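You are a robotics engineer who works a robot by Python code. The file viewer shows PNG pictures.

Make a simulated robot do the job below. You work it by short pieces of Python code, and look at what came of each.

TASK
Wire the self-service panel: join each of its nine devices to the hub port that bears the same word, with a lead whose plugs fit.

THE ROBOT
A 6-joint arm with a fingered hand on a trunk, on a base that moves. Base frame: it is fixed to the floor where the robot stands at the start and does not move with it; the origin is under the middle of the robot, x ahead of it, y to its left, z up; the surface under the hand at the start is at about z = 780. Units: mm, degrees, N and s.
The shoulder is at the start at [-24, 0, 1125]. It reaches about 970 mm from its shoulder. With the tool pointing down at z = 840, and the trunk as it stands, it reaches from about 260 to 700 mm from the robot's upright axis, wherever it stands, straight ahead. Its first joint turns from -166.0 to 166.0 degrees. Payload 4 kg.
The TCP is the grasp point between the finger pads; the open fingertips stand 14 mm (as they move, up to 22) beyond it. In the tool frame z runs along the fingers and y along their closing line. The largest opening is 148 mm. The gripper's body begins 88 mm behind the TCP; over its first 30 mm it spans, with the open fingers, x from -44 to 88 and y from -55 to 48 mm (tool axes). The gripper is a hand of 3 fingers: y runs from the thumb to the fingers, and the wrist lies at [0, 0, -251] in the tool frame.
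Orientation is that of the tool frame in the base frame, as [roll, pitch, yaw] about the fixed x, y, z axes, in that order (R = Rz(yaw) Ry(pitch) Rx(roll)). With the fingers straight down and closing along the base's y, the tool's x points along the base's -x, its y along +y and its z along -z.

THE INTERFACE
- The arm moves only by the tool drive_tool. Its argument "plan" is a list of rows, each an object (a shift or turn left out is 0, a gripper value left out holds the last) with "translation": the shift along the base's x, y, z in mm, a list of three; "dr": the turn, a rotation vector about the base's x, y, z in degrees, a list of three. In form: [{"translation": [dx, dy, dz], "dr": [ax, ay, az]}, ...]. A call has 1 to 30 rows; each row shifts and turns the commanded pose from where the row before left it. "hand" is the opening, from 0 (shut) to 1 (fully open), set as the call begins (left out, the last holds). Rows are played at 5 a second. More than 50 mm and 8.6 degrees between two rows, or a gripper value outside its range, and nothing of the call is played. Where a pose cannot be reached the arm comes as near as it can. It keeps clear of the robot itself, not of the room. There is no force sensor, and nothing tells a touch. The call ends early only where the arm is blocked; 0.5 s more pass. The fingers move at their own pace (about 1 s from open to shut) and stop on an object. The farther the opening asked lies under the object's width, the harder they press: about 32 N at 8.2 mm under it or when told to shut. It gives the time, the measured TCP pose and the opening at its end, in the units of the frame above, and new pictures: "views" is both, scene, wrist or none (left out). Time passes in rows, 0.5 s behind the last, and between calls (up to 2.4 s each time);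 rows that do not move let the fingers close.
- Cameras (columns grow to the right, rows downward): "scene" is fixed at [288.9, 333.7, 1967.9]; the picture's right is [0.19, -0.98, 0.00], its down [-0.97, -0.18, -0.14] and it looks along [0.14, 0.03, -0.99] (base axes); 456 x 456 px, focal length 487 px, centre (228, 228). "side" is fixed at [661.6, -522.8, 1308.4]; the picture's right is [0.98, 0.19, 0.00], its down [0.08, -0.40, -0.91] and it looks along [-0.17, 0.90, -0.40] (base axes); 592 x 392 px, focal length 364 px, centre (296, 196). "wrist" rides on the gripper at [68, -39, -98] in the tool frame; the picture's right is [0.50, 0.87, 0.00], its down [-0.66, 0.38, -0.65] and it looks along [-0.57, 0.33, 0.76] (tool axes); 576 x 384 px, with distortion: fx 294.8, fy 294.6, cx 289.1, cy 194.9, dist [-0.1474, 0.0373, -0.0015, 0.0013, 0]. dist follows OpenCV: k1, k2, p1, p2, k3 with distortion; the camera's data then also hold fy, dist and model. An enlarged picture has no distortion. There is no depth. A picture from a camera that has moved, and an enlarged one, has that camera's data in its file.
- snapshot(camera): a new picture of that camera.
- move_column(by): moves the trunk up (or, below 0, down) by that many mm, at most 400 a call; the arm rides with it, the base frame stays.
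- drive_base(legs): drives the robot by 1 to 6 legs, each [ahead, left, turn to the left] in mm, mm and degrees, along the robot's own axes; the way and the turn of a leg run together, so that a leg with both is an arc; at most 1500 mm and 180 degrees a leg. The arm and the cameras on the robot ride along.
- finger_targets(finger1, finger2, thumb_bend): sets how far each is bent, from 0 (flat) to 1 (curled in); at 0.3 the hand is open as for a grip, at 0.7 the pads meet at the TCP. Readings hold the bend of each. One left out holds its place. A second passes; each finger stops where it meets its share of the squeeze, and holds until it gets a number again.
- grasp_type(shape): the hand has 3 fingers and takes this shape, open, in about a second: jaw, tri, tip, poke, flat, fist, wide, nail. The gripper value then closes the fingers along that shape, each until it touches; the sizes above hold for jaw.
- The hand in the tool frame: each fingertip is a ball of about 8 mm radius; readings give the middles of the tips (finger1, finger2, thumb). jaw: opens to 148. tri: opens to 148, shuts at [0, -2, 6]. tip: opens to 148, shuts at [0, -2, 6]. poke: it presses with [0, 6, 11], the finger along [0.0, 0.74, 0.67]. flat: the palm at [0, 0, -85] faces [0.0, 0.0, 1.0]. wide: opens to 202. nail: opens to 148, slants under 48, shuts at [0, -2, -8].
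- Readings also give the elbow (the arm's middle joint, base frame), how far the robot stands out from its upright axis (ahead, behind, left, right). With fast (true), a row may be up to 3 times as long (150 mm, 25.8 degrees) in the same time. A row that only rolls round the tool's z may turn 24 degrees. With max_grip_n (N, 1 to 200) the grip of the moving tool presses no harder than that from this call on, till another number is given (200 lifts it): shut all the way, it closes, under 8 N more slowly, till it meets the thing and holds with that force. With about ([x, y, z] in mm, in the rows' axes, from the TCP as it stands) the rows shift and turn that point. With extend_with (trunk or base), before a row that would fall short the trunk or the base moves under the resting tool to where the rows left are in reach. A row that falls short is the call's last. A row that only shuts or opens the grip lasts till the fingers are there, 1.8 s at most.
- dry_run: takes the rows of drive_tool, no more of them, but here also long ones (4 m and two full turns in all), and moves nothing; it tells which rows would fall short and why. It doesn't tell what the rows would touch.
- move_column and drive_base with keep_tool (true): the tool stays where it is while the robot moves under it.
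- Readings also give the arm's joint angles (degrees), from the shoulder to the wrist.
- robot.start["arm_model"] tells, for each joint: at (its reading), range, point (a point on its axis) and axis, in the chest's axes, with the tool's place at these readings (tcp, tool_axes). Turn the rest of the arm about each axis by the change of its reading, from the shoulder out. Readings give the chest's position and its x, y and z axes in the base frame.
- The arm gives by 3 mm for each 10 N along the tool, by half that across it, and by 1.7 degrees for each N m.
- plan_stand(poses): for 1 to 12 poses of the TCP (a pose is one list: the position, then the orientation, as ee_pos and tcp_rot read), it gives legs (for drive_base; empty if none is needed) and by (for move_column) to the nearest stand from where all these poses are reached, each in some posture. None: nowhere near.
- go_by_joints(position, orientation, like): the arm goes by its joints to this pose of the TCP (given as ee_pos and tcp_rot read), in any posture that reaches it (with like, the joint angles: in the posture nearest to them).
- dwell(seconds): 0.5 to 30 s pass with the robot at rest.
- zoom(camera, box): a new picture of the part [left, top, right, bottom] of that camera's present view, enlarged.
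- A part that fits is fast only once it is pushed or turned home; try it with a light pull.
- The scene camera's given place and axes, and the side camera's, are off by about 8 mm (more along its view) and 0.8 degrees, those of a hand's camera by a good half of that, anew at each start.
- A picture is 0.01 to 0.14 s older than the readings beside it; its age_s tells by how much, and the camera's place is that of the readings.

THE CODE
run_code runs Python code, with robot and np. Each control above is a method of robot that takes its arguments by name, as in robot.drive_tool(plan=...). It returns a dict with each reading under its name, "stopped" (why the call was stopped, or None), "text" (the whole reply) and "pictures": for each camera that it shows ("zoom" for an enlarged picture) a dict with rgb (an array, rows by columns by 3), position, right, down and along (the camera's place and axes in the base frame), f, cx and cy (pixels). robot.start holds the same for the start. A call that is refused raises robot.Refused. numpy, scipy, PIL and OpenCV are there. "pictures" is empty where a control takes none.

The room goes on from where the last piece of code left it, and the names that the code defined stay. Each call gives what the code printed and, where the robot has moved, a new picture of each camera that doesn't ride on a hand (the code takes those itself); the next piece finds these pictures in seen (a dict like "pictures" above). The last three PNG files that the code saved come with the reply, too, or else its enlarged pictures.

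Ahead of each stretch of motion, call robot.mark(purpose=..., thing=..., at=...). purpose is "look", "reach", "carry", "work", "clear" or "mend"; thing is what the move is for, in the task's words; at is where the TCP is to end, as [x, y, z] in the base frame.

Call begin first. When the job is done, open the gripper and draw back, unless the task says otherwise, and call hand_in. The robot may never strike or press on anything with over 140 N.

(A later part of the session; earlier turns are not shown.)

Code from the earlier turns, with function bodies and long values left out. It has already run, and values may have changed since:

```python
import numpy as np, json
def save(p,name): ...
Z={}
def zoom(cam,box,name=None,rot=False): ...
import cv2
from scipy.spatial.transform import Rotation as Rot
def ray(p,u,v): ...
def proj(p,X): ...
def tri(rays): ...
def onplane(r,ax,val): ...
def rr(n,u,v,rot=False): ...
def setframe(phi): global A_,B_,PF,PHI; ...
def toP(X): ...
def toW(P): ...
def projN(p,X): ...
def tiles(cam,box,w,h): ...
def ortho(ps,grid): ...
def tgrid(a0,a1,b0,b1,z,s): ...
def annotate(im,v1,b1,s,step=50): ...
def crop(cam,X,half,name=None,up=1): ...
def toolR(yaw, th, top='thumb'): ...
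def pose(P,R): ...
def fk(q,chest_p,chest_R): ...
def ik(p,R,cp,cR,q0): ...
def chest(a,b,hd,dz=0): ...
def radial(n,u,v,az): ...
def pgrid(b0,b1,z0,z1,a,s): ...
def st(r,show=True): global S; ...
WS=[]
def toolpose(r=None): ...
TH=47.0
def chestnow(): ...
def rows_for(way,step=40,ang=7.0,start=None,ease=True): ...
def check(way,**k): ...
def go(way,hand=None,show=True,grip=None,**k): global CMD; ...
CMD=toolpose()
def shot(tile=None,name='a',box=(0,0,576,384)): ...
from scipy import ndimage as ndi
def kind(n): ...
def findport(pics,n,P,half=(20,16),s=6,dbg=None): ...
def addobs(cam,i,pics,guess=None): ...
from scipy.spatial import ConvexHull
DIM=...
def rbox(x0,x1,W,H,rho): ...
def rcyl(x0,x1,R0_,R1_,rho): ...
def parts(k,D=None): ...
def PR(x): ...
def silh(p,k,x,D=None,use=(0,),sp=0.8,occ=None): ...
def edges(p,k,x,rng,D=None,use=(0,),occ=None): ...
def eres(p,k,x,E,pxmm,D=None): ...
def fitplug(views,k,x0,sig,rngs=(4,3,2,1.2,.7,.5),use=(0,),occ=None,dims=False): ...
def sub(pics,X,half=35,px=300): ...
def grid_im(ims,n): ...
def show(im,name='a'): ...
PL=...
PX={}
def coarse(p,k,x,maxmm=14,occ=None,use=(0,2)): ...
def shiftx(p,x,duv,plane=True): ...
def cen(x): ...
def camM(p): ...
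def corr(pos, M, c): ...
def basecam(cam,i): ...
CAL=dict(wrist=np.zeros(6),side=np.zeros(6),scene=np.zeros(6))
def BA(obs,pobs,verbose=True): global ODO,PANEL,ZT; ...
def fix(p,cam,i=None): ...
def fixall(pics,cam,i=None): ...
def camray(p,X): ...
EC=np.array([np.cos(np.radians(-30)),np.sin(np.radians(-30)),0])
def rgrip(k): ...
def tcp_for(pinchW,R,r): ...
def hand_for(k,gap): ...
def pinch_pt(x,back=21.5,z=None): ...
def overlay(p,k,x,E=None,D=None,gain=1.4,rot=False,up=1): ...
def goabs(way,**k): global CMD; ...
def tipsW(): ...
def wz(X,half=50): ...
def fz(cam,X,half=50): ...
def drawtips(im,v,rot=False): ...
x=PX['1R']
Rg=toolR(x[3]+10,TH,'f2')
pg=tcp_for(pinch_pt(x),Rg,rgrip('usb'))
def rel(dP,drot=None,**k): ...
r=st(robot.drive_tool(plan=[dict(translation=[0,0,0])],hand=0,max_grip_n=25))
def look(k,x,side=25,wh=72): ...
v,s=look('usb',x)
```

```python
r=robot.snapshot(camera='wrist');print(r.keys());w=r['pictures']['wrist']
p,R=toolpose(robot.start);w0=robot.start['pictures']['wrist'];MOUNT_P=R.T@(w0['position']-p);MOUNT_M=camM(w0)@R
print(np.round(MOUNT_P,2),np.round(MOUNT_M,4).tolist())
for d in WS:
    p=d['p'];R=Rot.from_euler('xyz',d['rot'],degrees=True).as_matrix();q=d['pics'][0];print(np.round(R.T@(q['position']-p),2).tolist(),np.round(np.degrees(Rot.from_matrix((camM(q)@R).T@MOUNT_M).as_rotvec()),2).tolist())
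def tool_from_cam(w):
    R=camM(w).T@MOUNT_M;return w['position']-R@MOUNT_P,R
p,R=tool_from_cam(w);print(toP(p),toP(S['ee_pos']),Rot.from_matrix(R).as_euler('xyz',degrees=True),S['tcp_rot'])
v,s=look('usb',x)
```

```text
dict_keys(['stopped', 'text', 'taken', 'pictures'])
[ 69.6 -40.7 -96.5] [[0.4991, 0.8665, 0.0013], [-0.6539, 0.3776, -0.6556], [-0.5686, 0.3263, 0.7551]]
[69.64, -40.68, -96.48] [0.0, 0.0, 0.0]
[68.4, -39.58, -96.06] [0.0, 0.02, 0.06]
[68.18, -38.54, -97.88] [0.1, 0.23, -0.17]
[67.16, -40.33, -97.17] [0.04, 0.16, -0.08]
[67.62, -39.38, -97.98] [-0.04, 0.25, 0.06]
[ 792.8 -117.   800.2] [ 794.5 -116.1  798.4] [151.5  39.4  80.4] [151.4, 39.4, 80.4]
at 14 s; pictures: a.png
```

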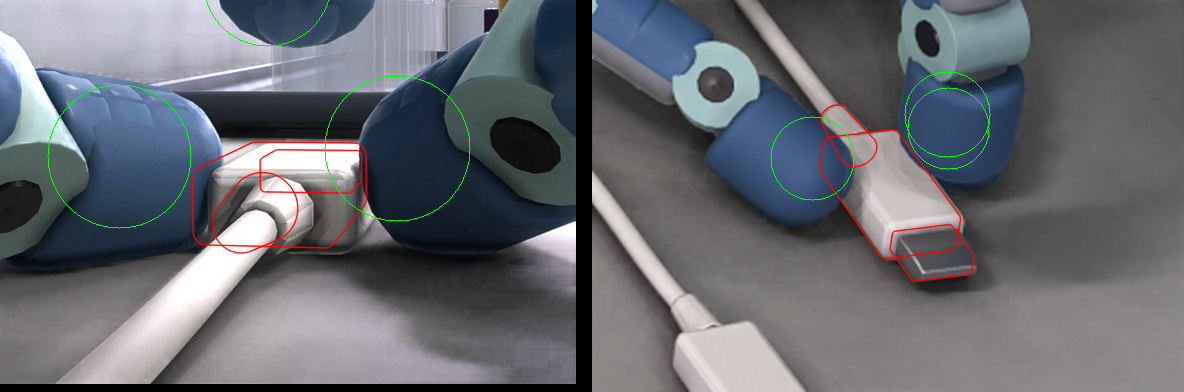

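```python
MOUNT_P=np.array([68.0,-39.3,-97.6]);_a=np.radians(40.89);_e=EC;_z=np.array([0,0,1.])
MOUNT_M=np.array([[.5,np.sqrt(3)/2,0],-np.cos(_a)*_e-np.sin(_a)*_z,-np.sin(_a)*_e+np.cos(_a)*_z])
def truepose():
    return tool_from_cam(robot.snapshot(camera='wrist')['pictures']['wrist'])
def tipsW():
    p,R=truepose();return np.array(S['fingertips'])@R.T+p
def plug_in_tool(x):
    p,R=truepose();t,Rp=PR(x);return R.T@(t-p),R.T@Rp
def plug_now(g,pose=None):
    p,R=pose or truepose();t=p+R@g[0];e=Rot.from_matrix(PF.T@R@g[1]).as_euler('ZYX',degrees=True);return np.r_[toP(t),e[0],-e[1],e[2]]
def go(way,hand=None,show=True,grip=None,**k):
    global CMD
    rows,P,Q=rows_for(way,**k)
    for i in range(0,len(rows),30):
        kw=dict(plan=rows[i:i+30])
        if hand is not None and i==0: kw['hand']=float(hand)
        if grip is not None and i==0: kw['max_grip_n']=grip
        r=st(robot.drive_tool(**kw),False)
        if r['stopped']:
            print(r['text']);CMD=truepose();return r
    CMD=(P[-1],Q[-1].as_matrix())
    p,R=truepose()
    if show: print('t',r['time_s'],'P',toP(p),'q',r['joint angles'],'bend',r['bend'],'err',np.round(toP(p-CMD[0]),2).tolist(),np.round(toP(np.degrees(Rot.from_matrix(R@CMD[1].T).as_rotvec())),2).tolist())
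    return r
def goabs(way,**k):
    global CMD
    CMD=truepose();return go(way,**k)
print(toP(truepose()[0]),toP(CMD[0]))
G=plug_in_tool(x)
robot.mark(purpose='carry',thing='white USB lead, right plug',at=[float(v) for v in CMD[0]+[0,0,32]])
r=rel([-4,3,32],step=8);print(r['fingertips'],r['opening'])
x1=plug_now(G);v,s=look('usb',x1,side=30)
```

```text
[ 792.1 -116.5  798. ] [ 795.1 -116.7  797.5]
t 15.7 P [ 789.2 -113.7  828.6] q [11.1, 36.2, 0.0, 63.9, -50.3, 58.4, 34.2] bend [0.69, 0.71, 0.7] err [-1.93, -0.01, -0.95] [-0.17, -0.13, 0.1]
[[7.8, 5.2, 7.1], [-4.8, 4.0, 6.2], [-0.1, -8.8, 7.3]] 0.0
at 16 s; pictures: scene, side, a.png
```

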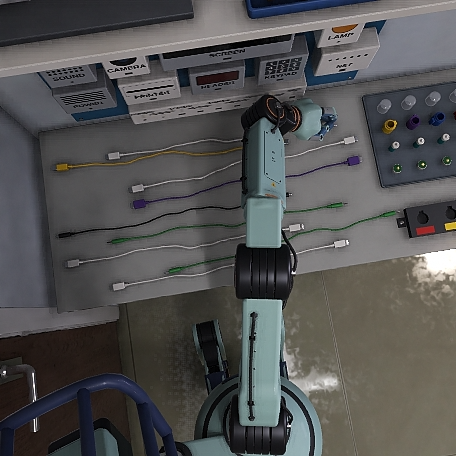

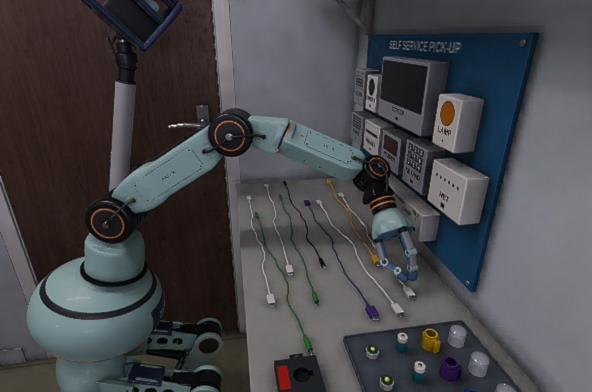

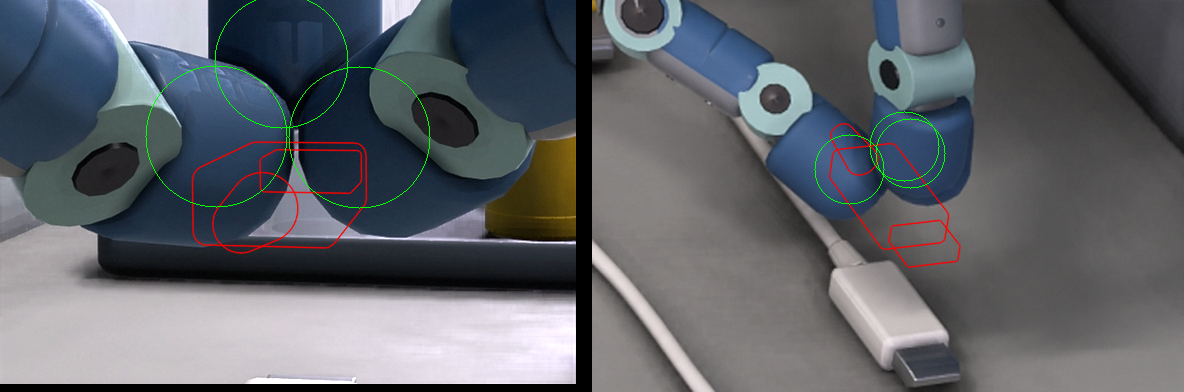

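```python
x=PX['1R'].copy()
s=fz('side',cen(x),25);v=wz(cen(x),60);c=fz('scene',cen(x),19)
duv,sc=coarse(s,'usb',x,8);x1=shiftx(s,x,duv);print(x1,sc)
xf,EE,D=fitplug([s,v],'usb',x1,[4,4,.5,5,.5,1],rngs=(2,1.5,1,.6,.4),use=(0,1));print(xf,x)
show(grid_im([overlay(s,'usb',xf,EE[0][0]),overlay(v,'usb',xf,EE[1][0],rot=True),overlay(c,'usb',xf)],3))
z=fz('side',truepose()[0]+[0,0,25],40);show(np.clip(z['rgb']*1.6,0,255).astype(np.uint8),'b');Z['cl']=z
v2=wz(truepose()[0],150);show(np.clip(v2['rgb'][::-1,::-1]*1.8,0,255).astype(np.uint8),'c')
```

```text
[ 793.4 -136.9  783.5  -90.1   -0.     0. ] 0.4765986657604088
[ 794.6 -135.4  782.3  -88.1   -0.4    0.2] [ 793.8 -136.4  783.5  -90.1   -0.     0. ]
at 16 s; pictures: a.png, b.png, c.png
```

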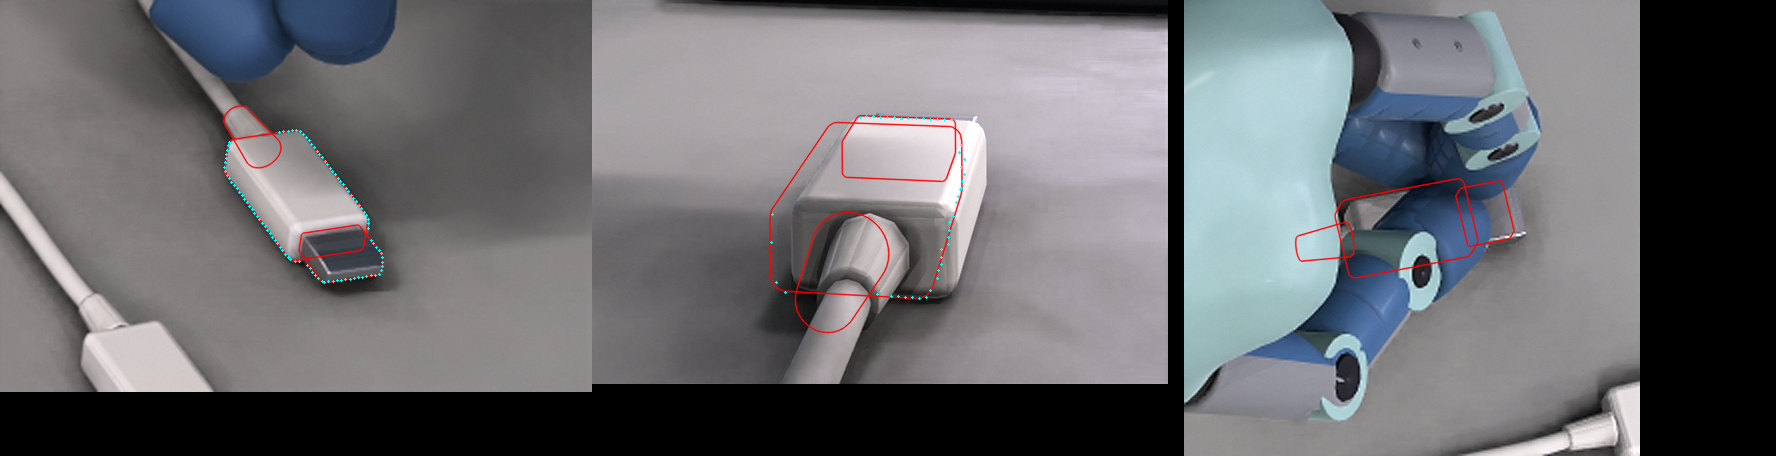

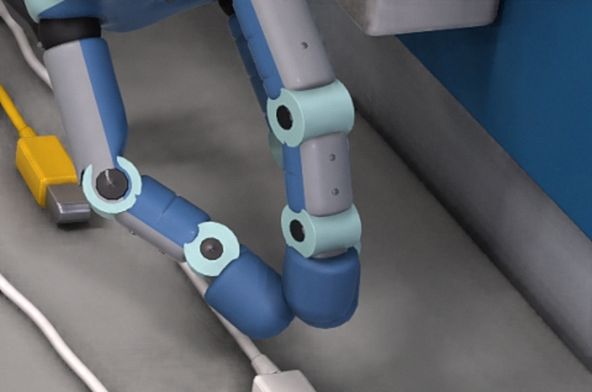

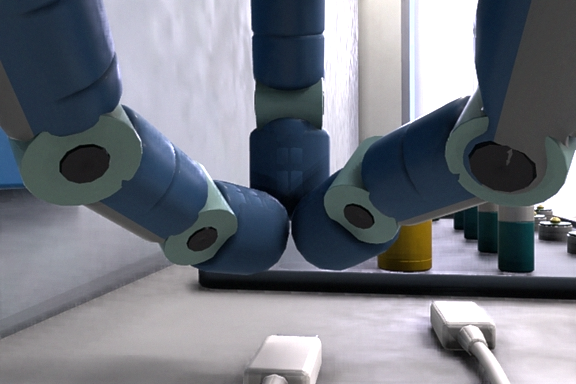

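```python
duv,sc=coarse(v,'usb',x1,4,use=(0,));x2=shiftx(v,x1,duv,plane=False);print(x2,sc)
xw,EE,D=fitplug([v],'usb',x2,[4,1,1,3,.1,.3],rngs=(1,.7,.5,.3),dims=True);print(xw,D)
xs,EE2,D2=fitplug([s],'usb',x1,[4,1,1,3,.1,.3],rngs=(1,.7,.5,.3),dims=True,use=(0,1));print(xs,D2)
show(grid_im([overlay(v,'usb',xw,EE[0][0],D,rot=True,up=1.5),overlay(s,'usb',xs,EE2[0][0],D2,up=1.5)],2))
WS.append(dict(full=robot.snapshot(camera='wrist')['pictures']['wrist'],pics=tiles('wrist',[0,0,576,384],96,64)));i=len(WS)-1
pics=fixall(WS[i]['pics'],'wrist');ims=[];NEW=[]
for n in ['3R','4R']:
    k=PL[n][0];xx=PX[n];vv=sub(pics,cen(xx),22,400);duv,sc=coarse(vv,k,xx,3,use=(0,));x2=shiftx(vv,xx,duv,plane=False)
    xf,EE,D=fitplug([vv],k,x2,[4,1.,4,1,.01,.01],rngs=(1,.7,.5,.3));print(n,xx,xf-xx)
    ims.append(overlay(vv,k,xf,EE[0][0],gain=1.5,rot=True));NEW.append(('wrist',i,n,camray(vv,cen(xf))))
show(grid_im(ims,2),'b')
```

```text
[ 791.8 -136.5  781.7  -90.1   -0.     0. ] 0.32175859809992774
[ 792.  -136.6  782.1  -89.6    0.     0. ] {'L': np.float64(27.39206956980788), 'W': np.float64(15.765703478798278), 'H': np.float64(8.41300674780484), 'tl': 8.5, 'tw': 12.0, 'th': 4.5}
[ 793.6 -136.8  783.6  -88.6    0.     0. ] {'L': np.float64(27.346456409496447), 'W': np.float64(15.763452370439673), 'H': np.float64(8.513456101981507), 'tl': 8.5, 'tw': 12.0, 'th': 4.5}
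3R [ 744.8 -183.5  783.5  -86.    -0.     0. ] [-1.4  0.5 -0.4  0.3 -0.   0. ]
4R [ 688.9 -183.2  784.5  -87.7    0.    -0. ] [-1.   2.5 -0.1  0.4  0.  -0. ]
at 16 s; pictures: a.png, b.png
```

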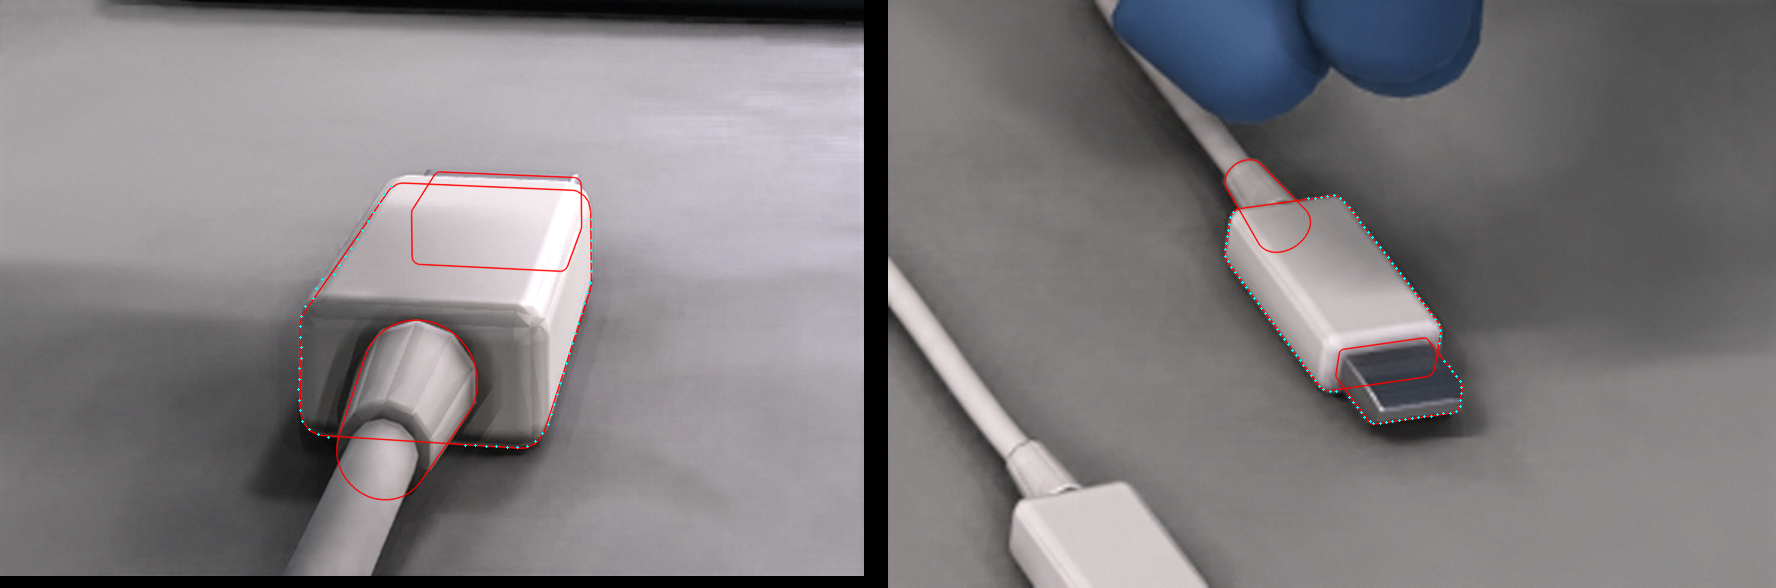

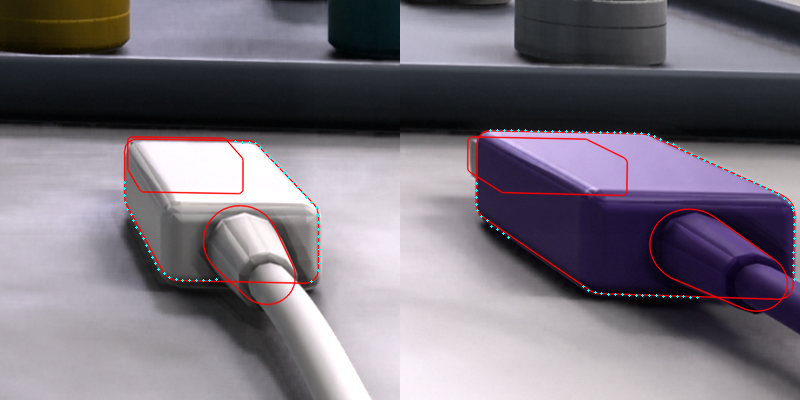

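```python
DIM['usb'].update(L=27.3,W=15.7,H=9.0);CAL['wrist'][0]=-1.0
def parts(k,D=None):
    D=D or DIM[k]
    if k in('jack','barrel'): return [rcyl(-D['L'],0,D['W']/2,D['W']/2,1.0),rcyl(-1,D['tl'],D['tw']/2,D['tw']/2,D['tw']*.35),rcyl(-D['L']-9,-D['L']+1,2.6,4.2,.2)]
    return [rbox(-D['L'],0,D['W'],D['H'],1.5),rbox(-1,D['tl'],D['tw'],D['th'],.6),rcyl(-D['L']-8.5,-D['L']+1,2.5,3.7,.2)]
v=wz(cen(xw),60);duv,sc=coarse(v,'usb',xw,2,use=(0,));x2=shiftx(v,xw,duv,plane=False)
x,EE,D=fitplug([v],'usb',x2,[4,1,1,3,.1,.3],rngs=(1,.7,.5,.3));print(x)
Rg=toolR(x[3]+8,TH,'f2');zt=x[2]-4.5
pg=tcp_for(pinch_pt(x,19,zt+8.0),Rg,rgrip('usb'));print(toP(pg))
robot.mark(purpose='mend',thing='white USB lead, right plug',at=[float(a) for a in pg])
r=goabs([(pg+[0,0,12],Rg),(pg,Rg)],hand=hand_for('usb',3.5),grip=200,step=6);print(r['fingertips'])
v,s=look('usb',x);Z['g1']=v
```

```text
[ 792.5 -136.3  782.5  -89.6    0.     0. ]
[ 792.7 -119.1  796.7]
t 17.4 P [ 791.5 -117.8  800. ] q [11.2, 39.6, 0.0, 62.2, -51.0, 58.4, 36.7] bend [0.62, 0.62, 0.62] err [-1.16, 1.37, 3.23] [-0.33, -0.23, 0.11]
[[19.9, 11.0, 6.0], [-19.1, 11.3, 5.9], [-0.3, -20.9, 5.1]]
at 17 s; pictures: scene, side, a.png
```

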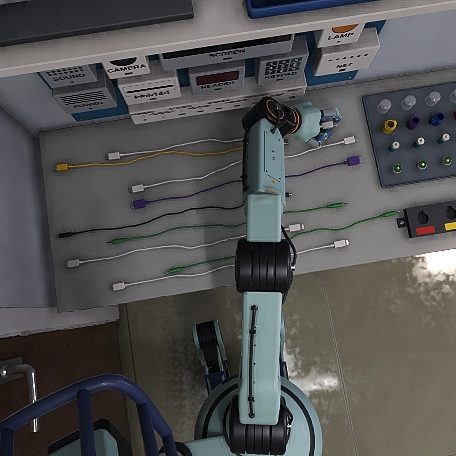

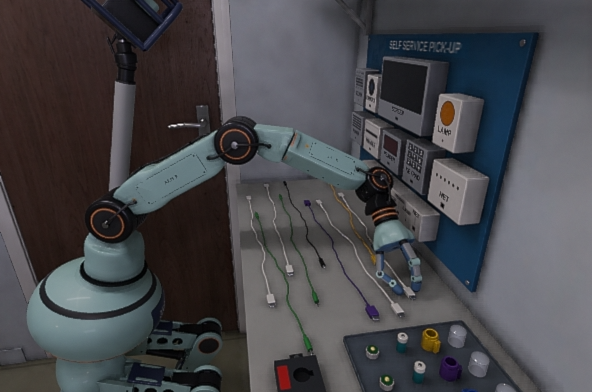

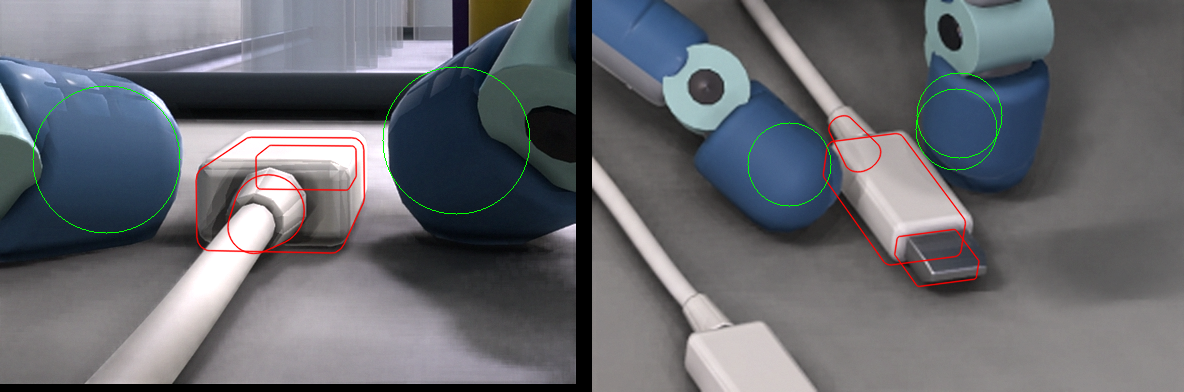

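```python
r=st(robot.finger_targets(finger1=0.72,thumb_bend=0.72));print(r['text'])
v,s=look('usb',x);Z['g2']=v
```

```text
t 18.5 P [ 792.1 -117.6  801. ] rot [151.3, 39.4, 78.8] q [11.2, 39.6, 0.0, 62.2, -51.0, 58.3, 36.7] bend [0.66, 0.62, 0.69] stopped None
time_s: 18.5
ee_pos: [782.4, 170.5, 801.0]
tcp_rot: [151.3, 39.4, 78.8]
opening: 11.2
shape: fingers
bend: [0.66, 0.62, 0.69]
fingertips: [[9.6, 11.5, 8.0], [-19.1, 11.3, 5.9], [-0.4, -14.1, 7.6]]
joint angles: [11.2, 39.6, 0.0, 62.2, -51.0, 58.3, 36.7]
elbow: [366.4, 281.6, 1085.8]
trunk travel left (down, up): [-46.0, 271.0]
robot x, y, heading: [71.8, 217.8, 20.7]
stands out: [694.0, 314.0, 356.0, 334.0]
chest position: [26.4, 205.9, 896.4]
chest axes: [[0.9087, 0.3435, -0.2374], [-0.3536, 0.9354, -0.0002], [0.222, 0.0841, 0.9714]]
at 19 s; pictures: scene, side, a.png
```

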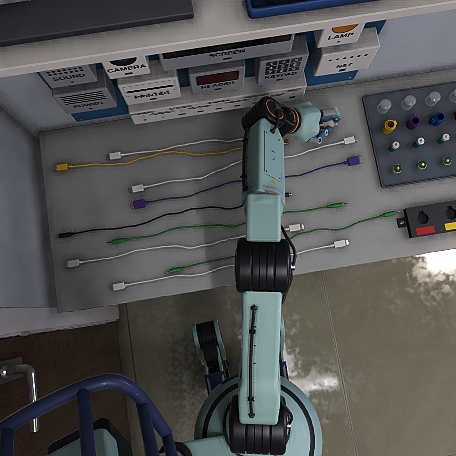

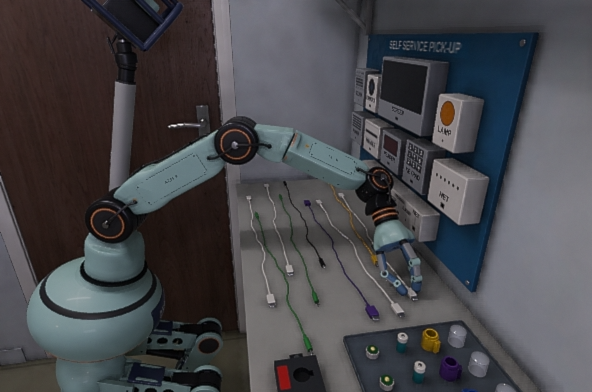

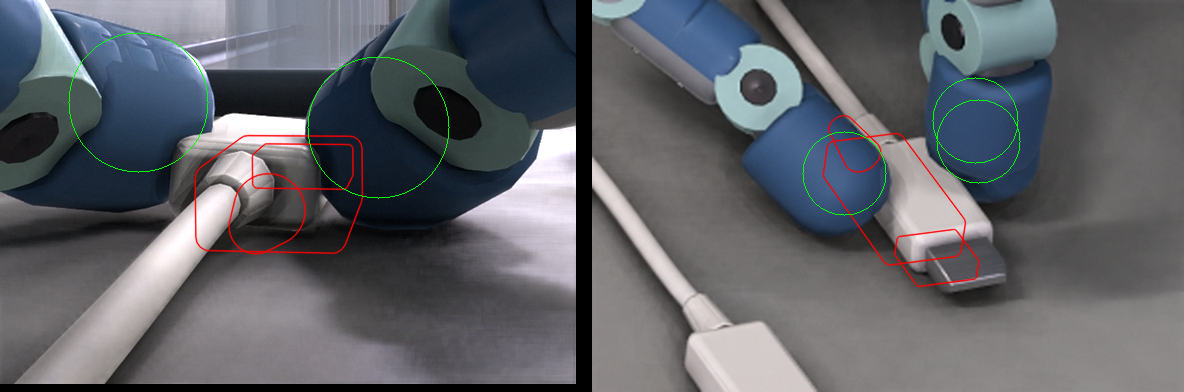

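```python
def finger_occ(p):
    c=cv2.GaussianBlur(np.asarray(p['rgb']).astype(np.float32),(0,0),1.5)
    m=((c[...,2]-c[...,0])>0.28*c[...,2]+2)&((c[...,1]-c[...,0])>0.10*c[...,1]+1)&(c[...,2]>=c[...,1])
    pm=p['f']/np.linalg.norm(truepose()[0]-p['position']);m=ndi.binary_opening(m,iterations=1);m=ndi.binary_dilation(m,iterations=max(2,int(.7*pm)))
    H,W=m.shape
    return lambda u:(not(0<=u[0]<W-1 and 0<=u[1]<H-1)) or m[int(round(u[1])),int(round(u[0]))]
xh=x+np.array([3.5,-4,2.5,0,0,0])
duv,sc=coarse(s,'usb',xh,5,occ=finger_occ(s),use=(0,1,2));x2=shiftx(s,xh,duv,plane=False)
xs,EE,D=fitplug([s],'usb',x2,[2,2,2,4,4,4],rngs=(1.5,1,.7,.5),use=(0,1),occ=[finger_occ(s)]);print(xs)
G=plug_in_tool(xs);im1=overlay(s,'usb',xs,EE[0][0])
robot.mark(purpose='carry',thing='white USB lead, right plug',at=[float(a) for a in CMD[0]+[0,0,22]])
r=rel([-6,2,22],step=6);print(r['fingertips'],r['opening'])
x1=plug_now(G);v,s=look('usb',x1,side=25);Z['g3']=v
```

```text
[ 795.7 -140.6  784.3  -89.6    0.3    3.4]
t 19.8 P [ 787.  -117.4  820.3] q [11.2, 37.1, 0.0, 63.4, -50.3, 59.0, 35.4] bend [0.69, 0.62, 0.7] err [0.36, -0.24, 1.57] [-0.11, -0.3, 0.15]
[[6.7, 6.0, 7.2], [-19.1, 11.3, 5.9], [-0.1, -12.2, 9.2]] 4.4
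at 20 s; pictures: scene, side, a.png
```

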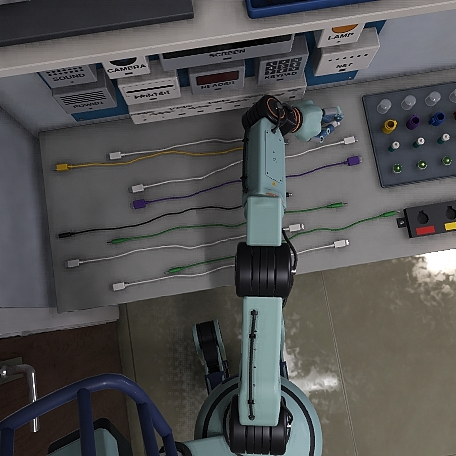

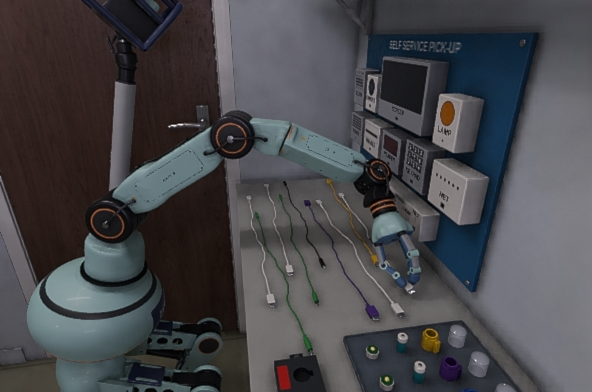

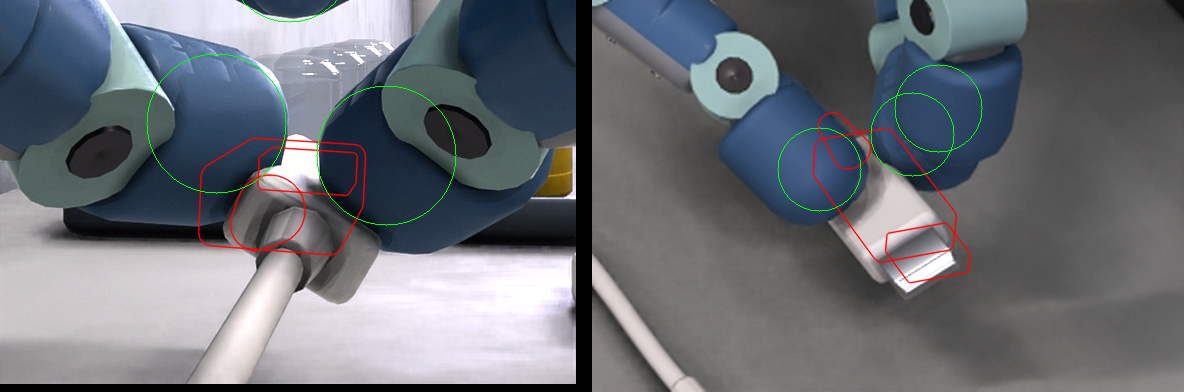

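```python
robot.mark(purpose='mend',thing='white USB lead, right plug',at=[float(a) for a in CMD[0]+toW([-4,0,-14])])
r=rel([-4,0,-14],step=6)
r=st(robot.drive_tool(plan=[dict(translation=[0,0,0])],hand=hand_for('usb',5)));print(r['fingertips'])
x1=np.array([783,-138,783,-89,0,0.]);v,s=look('usb',x1)
```

```text
t 20.9 P [ 783.2 -117.2  806.2] q [11.3, 37.4, 0.0, 65.5, -51.5, 57.5, 37.6] bend [0.69, 0.62, 0.7] err [0.48, -0.06, 1.48] [-0.19, -0.14, 0.17]
t 22.2 P [ 784.7 -117.7  807.5] rot [151.5, 39.4, 78.8] q [11.3, 37.3, 0.0, 65.5, -51.4, 57.6, 37.5] bend [0.61, 0.61, 0.61] stopped None
[[21.3, 12.3, 5.3], [-21.5, 11.7, 6.3], [-0.3, -24.1, 6.0]]
at 22 s; pictures: scene, side, a.png
```

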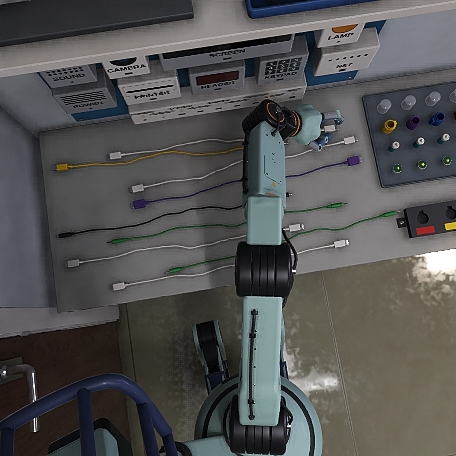

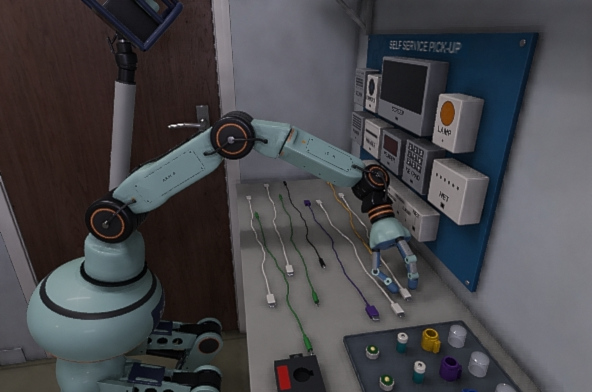

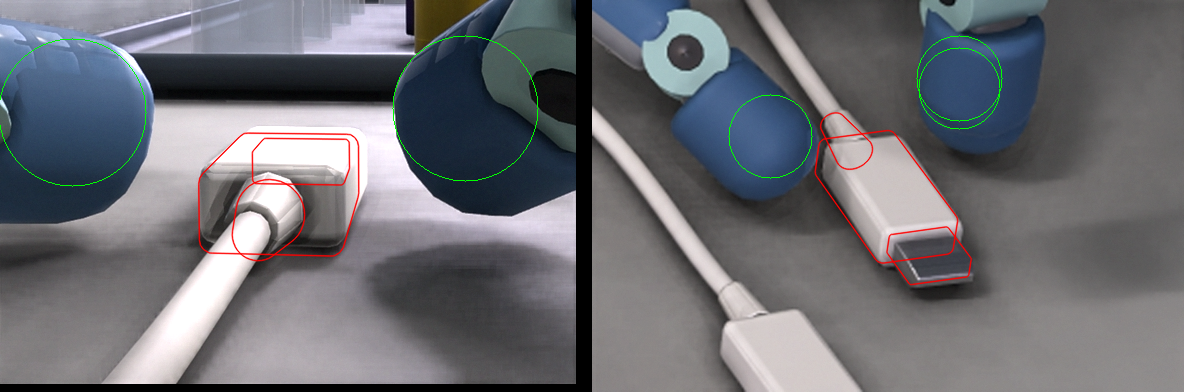

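```python
def fit_w(k,x0,half=60,sig=(3,3,1,3,.3,.5),cm=3,plane=False):
    v=wz(cen(x0),half);oc=finger_occ(v);duv,sc=coarse(v,k,x0,cm,use=(0,),occ=oc);x2=shiftx(v,x0,duv,plane=plane)
    x,EE,D=fitplug([v],k,x2,sig,rngs=(1,.7,.5,.3),occ=[oc]);return x,v,EE[0][0]
x,v,E=fit_w('usb',np.array([782.8,-138.3,783.8,-89,0,0.]));print(x);im1=overlay(v,'usb',x,E,rot=True)
def bend_for(r): return 0.3+(82-r)/185
Rg=toolR(x[3]+5,TH,'f2');zt=x[2]-4.5
pg=tcp_for(pinch_pt(x,19.5,zt+8.0),Rg,rgrip('usb'));print(toP(pg))
robot.mark(purpose='mend',thing='white USB lead, right plug',at=[float(a) for a in pg])
r=goabs([(pg,Rg)],hand=hand_for('usb',2.5),step=3);print(r['fingertips'])
v=wz(cen(x),72);im2=drawtips(overlay(v,'usb',x,rot=True,gain=1.8),v,True)
r=st(robot.finger_targets(finger1=bend_for(16.5),thumb_bend=bend_for(16.5),finger2=0.70));print(r['fingertips'])
v=wz(cen(x),72);im3=drawtips(overlay(v,'usb',x,rot=True,gain=1.8),v,True);s=fz('side',cen(x),25)
show(grid_im([im1,im2,im3,drawtips(overlay(s,'usb',x),s)],2))
```

```text
[ 782.  -139.4  783.6  -91.6    0.    -0.1]
[ 782.7 -121.7  797.9]
t 23.7 P [ 782.5 -121.7  800.1] q [11.3, 40.9, 0.0, 59.3, -49.1, 63.0, 38.3] bend [0.62, 0.63, 0.62] err [-0.12, 0.0, 2.2] [0.23, -0.1, -0.28]
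[[18.8, 11.6, 6.6], [-17.8, 9.7, 5.9], [0.1, -20.3, 5.0]]
t 25.0 P [ 783.3 -121.3  799.4] rot [151.7, 39.0, 73.6] q [11.3, 41.1, 0.0, 59.4, -49.2, 62.9, 38.4] bend [0.67, 0.7, 0.6] stopped None
[[15.3, 4.3, 3.5], [-6.6, 5.3, 6.2], [0.1, -20.9, 2.8]]
at 25 s; pictures: scene, side, a.png
```

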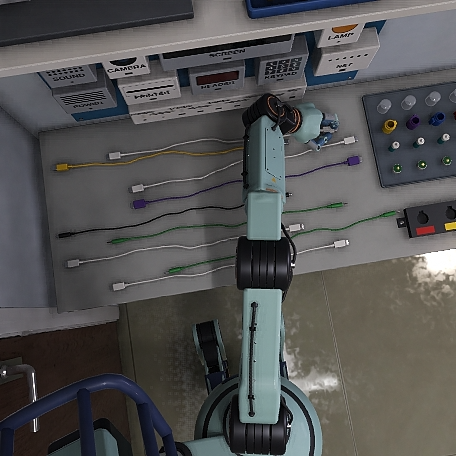

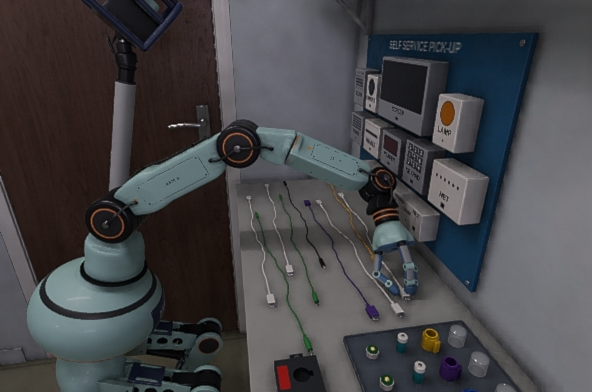

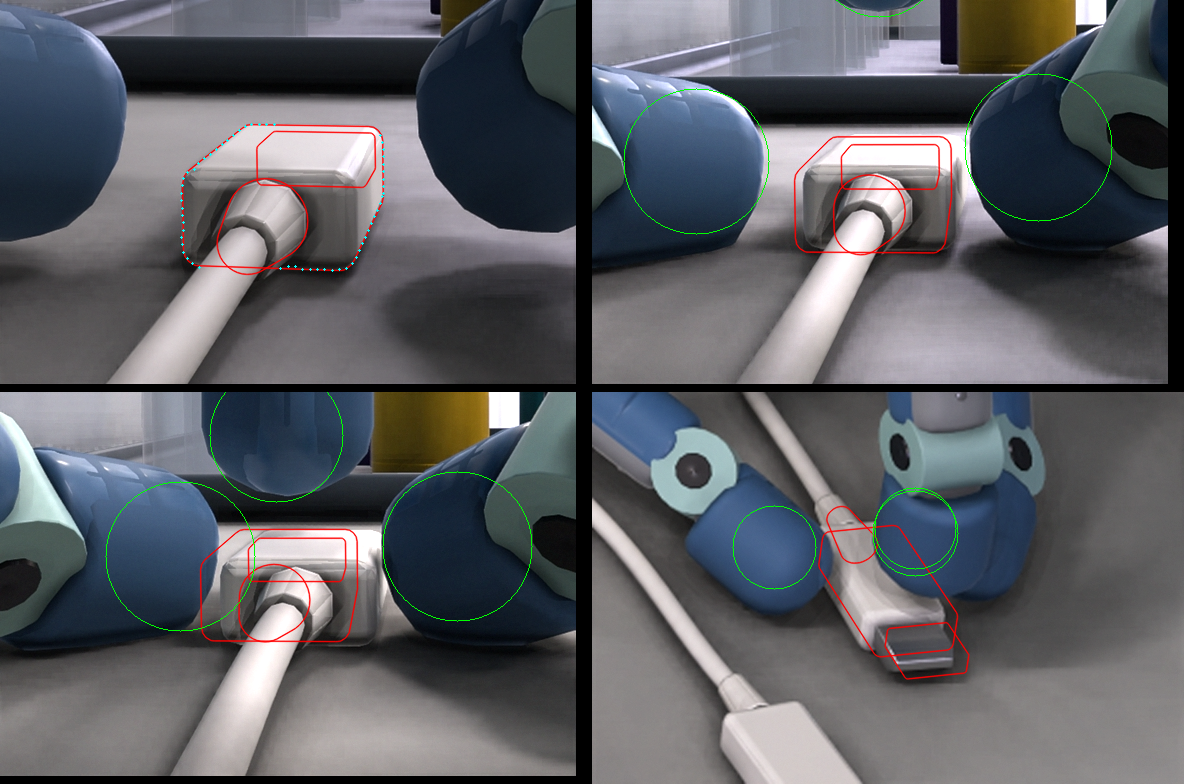

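```python
v=wz(cen(x),72);im2=drawtips(overlay(v,'usb',x,rot=True,gain=1.8),v,True)
r=st(robot.dwell(seconds=0.5));print(r['text'])
v=wz(cen(x),72);im3=drawtips(overlay(v,'usb',x,rot=True,gain=1.8),v,True);s=fz('side',cen(x),25)
v2=wz(truepose()[0],150)
show(grid_im([im2,im3,drawtips(overlay(s,'usb',x),s),drawtips(overlay(v2,'usb',x,rot=True,gain=1.8),v2,True)],2))
```

```text
t 25.8 P [ 783.  -121.1  799.5] rot [151.8, 39.0, 73.7] q [11.3, 41.0, 0.0, 59.3, -49.1, 63.0, 38.3] bend [0.65, 0.7, 0.64] stopped None
time_s: 25.8
ee_pos: [775.2, 164.0, 799.5]
tcp_rot: [151.8, 39.0, 73.7]
opening: 15.5
shape: fingers
bend: [0.65, 0.7, 0.64]
fingertips: [[15.3, 10.1, 5.8], [-6.6, 5.3, 6.2], [0.1, -16.7, 5.1]]
joint angles: [11.3, 41.0, 0.0, 59.3, -49.1, 63.0, 38.3]
elbow: [375.3, 280.4, 1078.6]
trunk travel left (down, up): [-46.0, 271.0]
robot x, y, heading: [71.8, 217.8, 20.7]
stands out: [691.0, 314.0, 356.0, 327.0]
chest position: [26.4, 205.8, 896.4]
chest axes: [[0.9087, 0.3435, -0.2373], [-0.3536, 0.9354, -0.0001], [0.222, 0.084, 0.9714]]
at 26 s; pictures: scene, side, a.png
```

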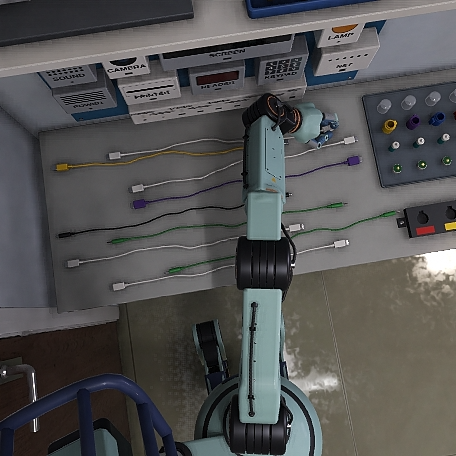

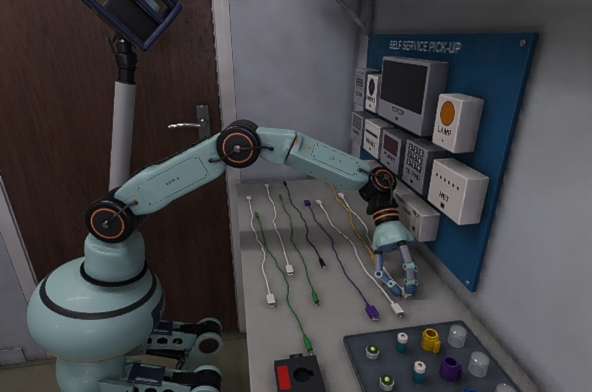

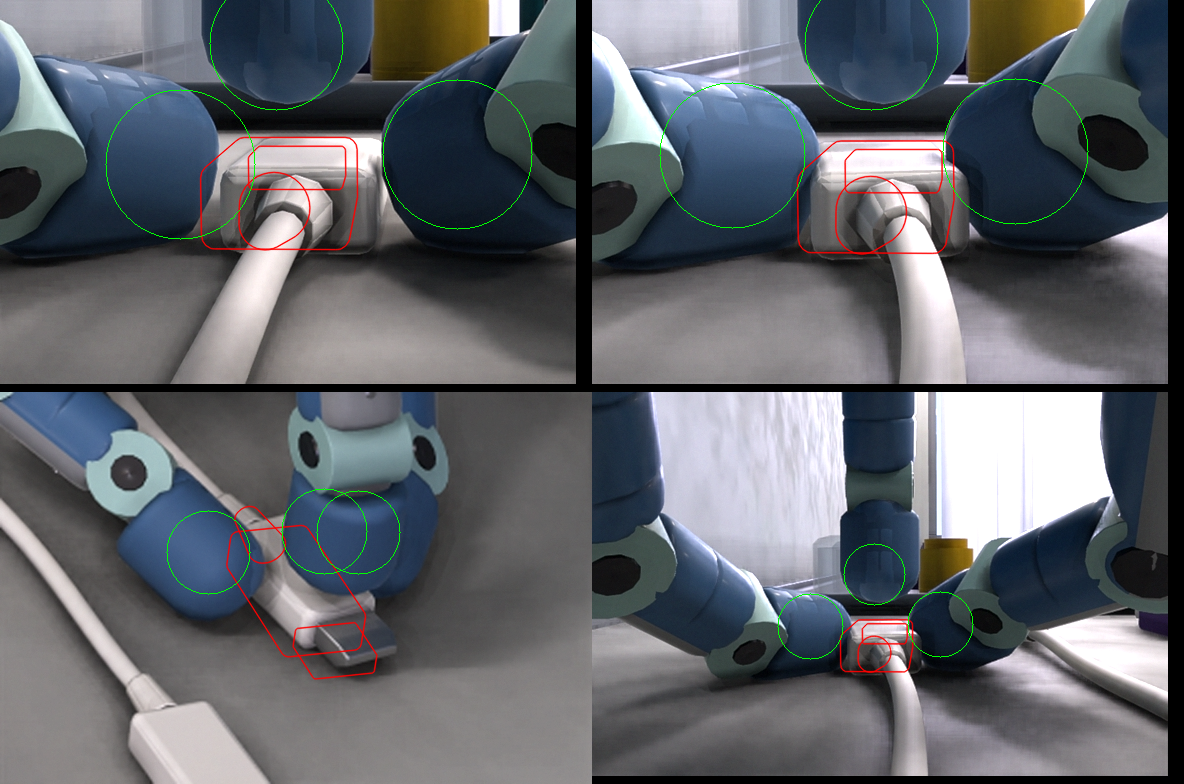

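```python
xh=np.array([782.5,-138,784,-81,0,0.]);G=plug_in_tool(xh)
robot.mark(purpose='carry',thing='white USB lead, right plug',at=[float(a) for a in CMD[0]+[0,0,22]])
r=rel([-3,2,22],step=6);print(r['fingertips'],r['opening'])
x1=plug_now(G);v,s=look('usb',x1,side=25)
```

```text
t 27.8 P [ 779.8 -119.9  818.3] q [11.3, 39.1, 0.0, 59.6, -48.5, 64.0, 36.9] bend [0.65, 0.7, 0.68] err [0.1, -0.2, -1.63] [0.34, -0.16, -0.19]
[[15.5, 8.8, 4.3], [-6.6, 5.3, 6.2], [0.2, -14.4, 7.7]] 12.8
at 28 s; pictures: scene, side, a.png
```

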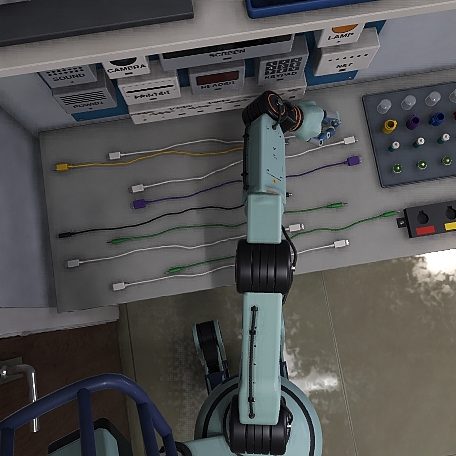

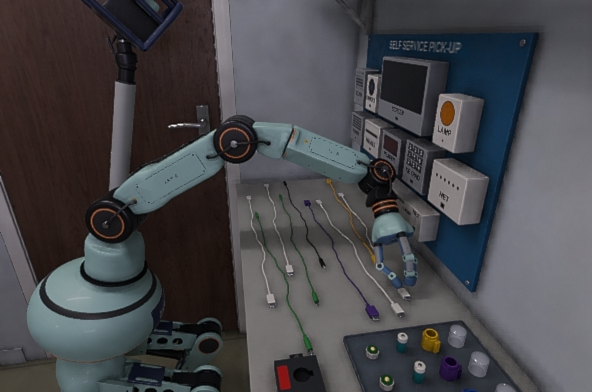

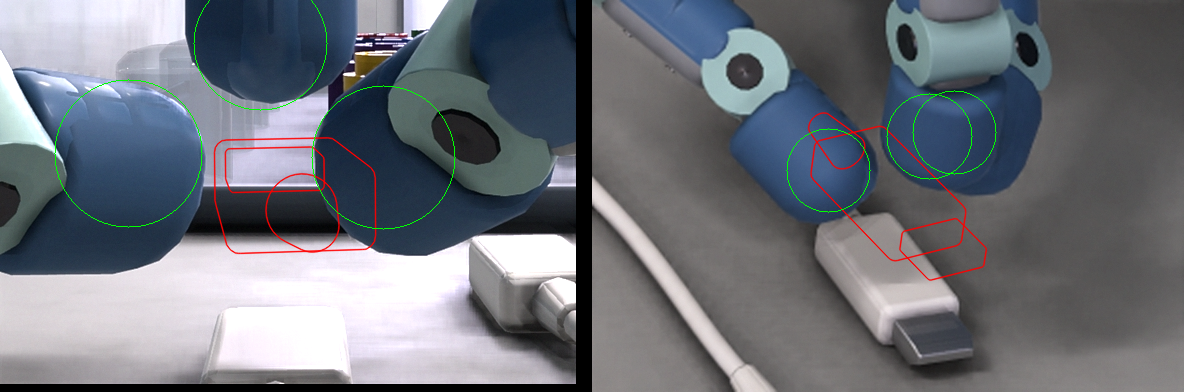

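```python
x,v,E=fit_w('usb',np.array([781,-140.5,783.6,-88,0,0.]),sig=(3,3,1,4,.3,.5),cm=4);print(x);im1=overlay(v,'usb',x,E,rot=True)
s=fz('side',cen(x),25);duv,sc=coarse(s,'usb',x,5,use=(0,1));xs,EE,D=fitplug([s],'usb',shiftx(s,x,duv),[3,3,.01,4,.01,.01],rngs=(1,.7,.5),use=(0,1),occ=[finger_occ(s)]);print(xs)
show(grid_im([im1,overlay(s,'usb',xs,EE[0][0])],2))
```

```text
[ 780.  -136.9  782.4  -87.8   -0.1    0. ]
[ 781.8 -136.6  782.4  -87.2   -0.1    0. ]
at 28 s; pictures: a.png
```

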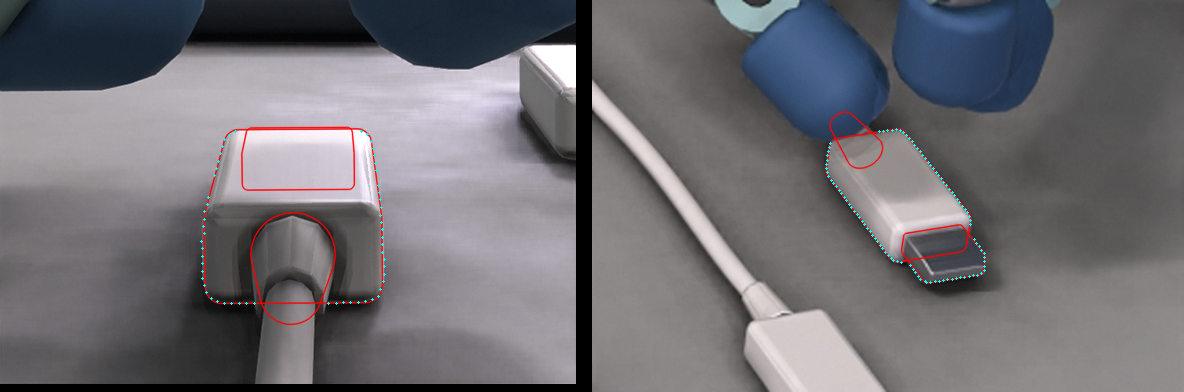

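```python
Rg=toolR(x[3]+3,TH,'f2');zt=x[2]-4.5
pg=tcp_for(pinch_pt(x,18,zt+8.5),Rg,rgrip('usb'));print(toP(pg))
robot.mark(purpose='mend',thing='white USB lead, right plug',at=[float(a) for a in pg])
r=goabs([(pg+[0,0,9],Rg),(pg,Rg)],hand=hand_for('usb',3),grip=14,step=5);print(r['fingertips'])
v=wz(cen(x),72);im1=drawtips(overlay(v,'usb',x,rot=True,gain=1.8),v,True)
r=st(robot.finger_targets(finger1=0.72,thumb_bend=0.72));print(r['fingertips'])
v=wz(cen(x),72);im2=drawtips(overlay(v,'usb',x,rot=True,gain=1.8),v,True)
r=st(robot.dwell(seconds=0.5));print(r['fingertips'])
v=wz(cen(x),72);im3=drawtips(overlay(v,'usb',x,rot=True,gain=1.8),v,True);s=fz('side',cen(x),25)
show(grid_im([im1,im2,im3,drawtips(overlay(s,'usb',x),s)],2))
```

```text
[ 779.5 -120.8  797.2]
t 29.2 P [ 779.1 -119.5  799.8] q [11.2, 39.2, 0.0, 63.0, -50.7, 60.7, 39.0] bend [0.63, 0.62, 0.63] err [-0.41, 1.28, 2.59] [-0.34, 0.06, -0.17]
[[19.4, 11.0, 5.8], [-18.6, 11.3, 6.7], [-0.3, -20.9, 5.1]]
t 30.2 P [ 780.4 -119.4  799.2] rot [151.6, 39.5, 75.4] q [11.2, 39.2, 0.0, 63.1, -50.7, 60.6, 39.1] bend [0.64, 0.62, 0.68] stopped None
[[13.8, 10.0, 8.3], [-18.6, 11.3, 6.7], [-0.5, -14.3, 7.1]]
t 30.7 P [ 780.5 -119.4  799.3] rot [151.5, 39.5, 75.2] q [11.2, 39.2, 0.0, 63.1, -50.7, 60.6, 39.1] bend [0.64, 0.62, 0.68] stopped None
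[[13.7, 8.8, 7.8], [-18.6, 11.3, 6.7], [-0.5, -14.3, 7.1]]
at 31 s; pictures: scene, side, a.png
```

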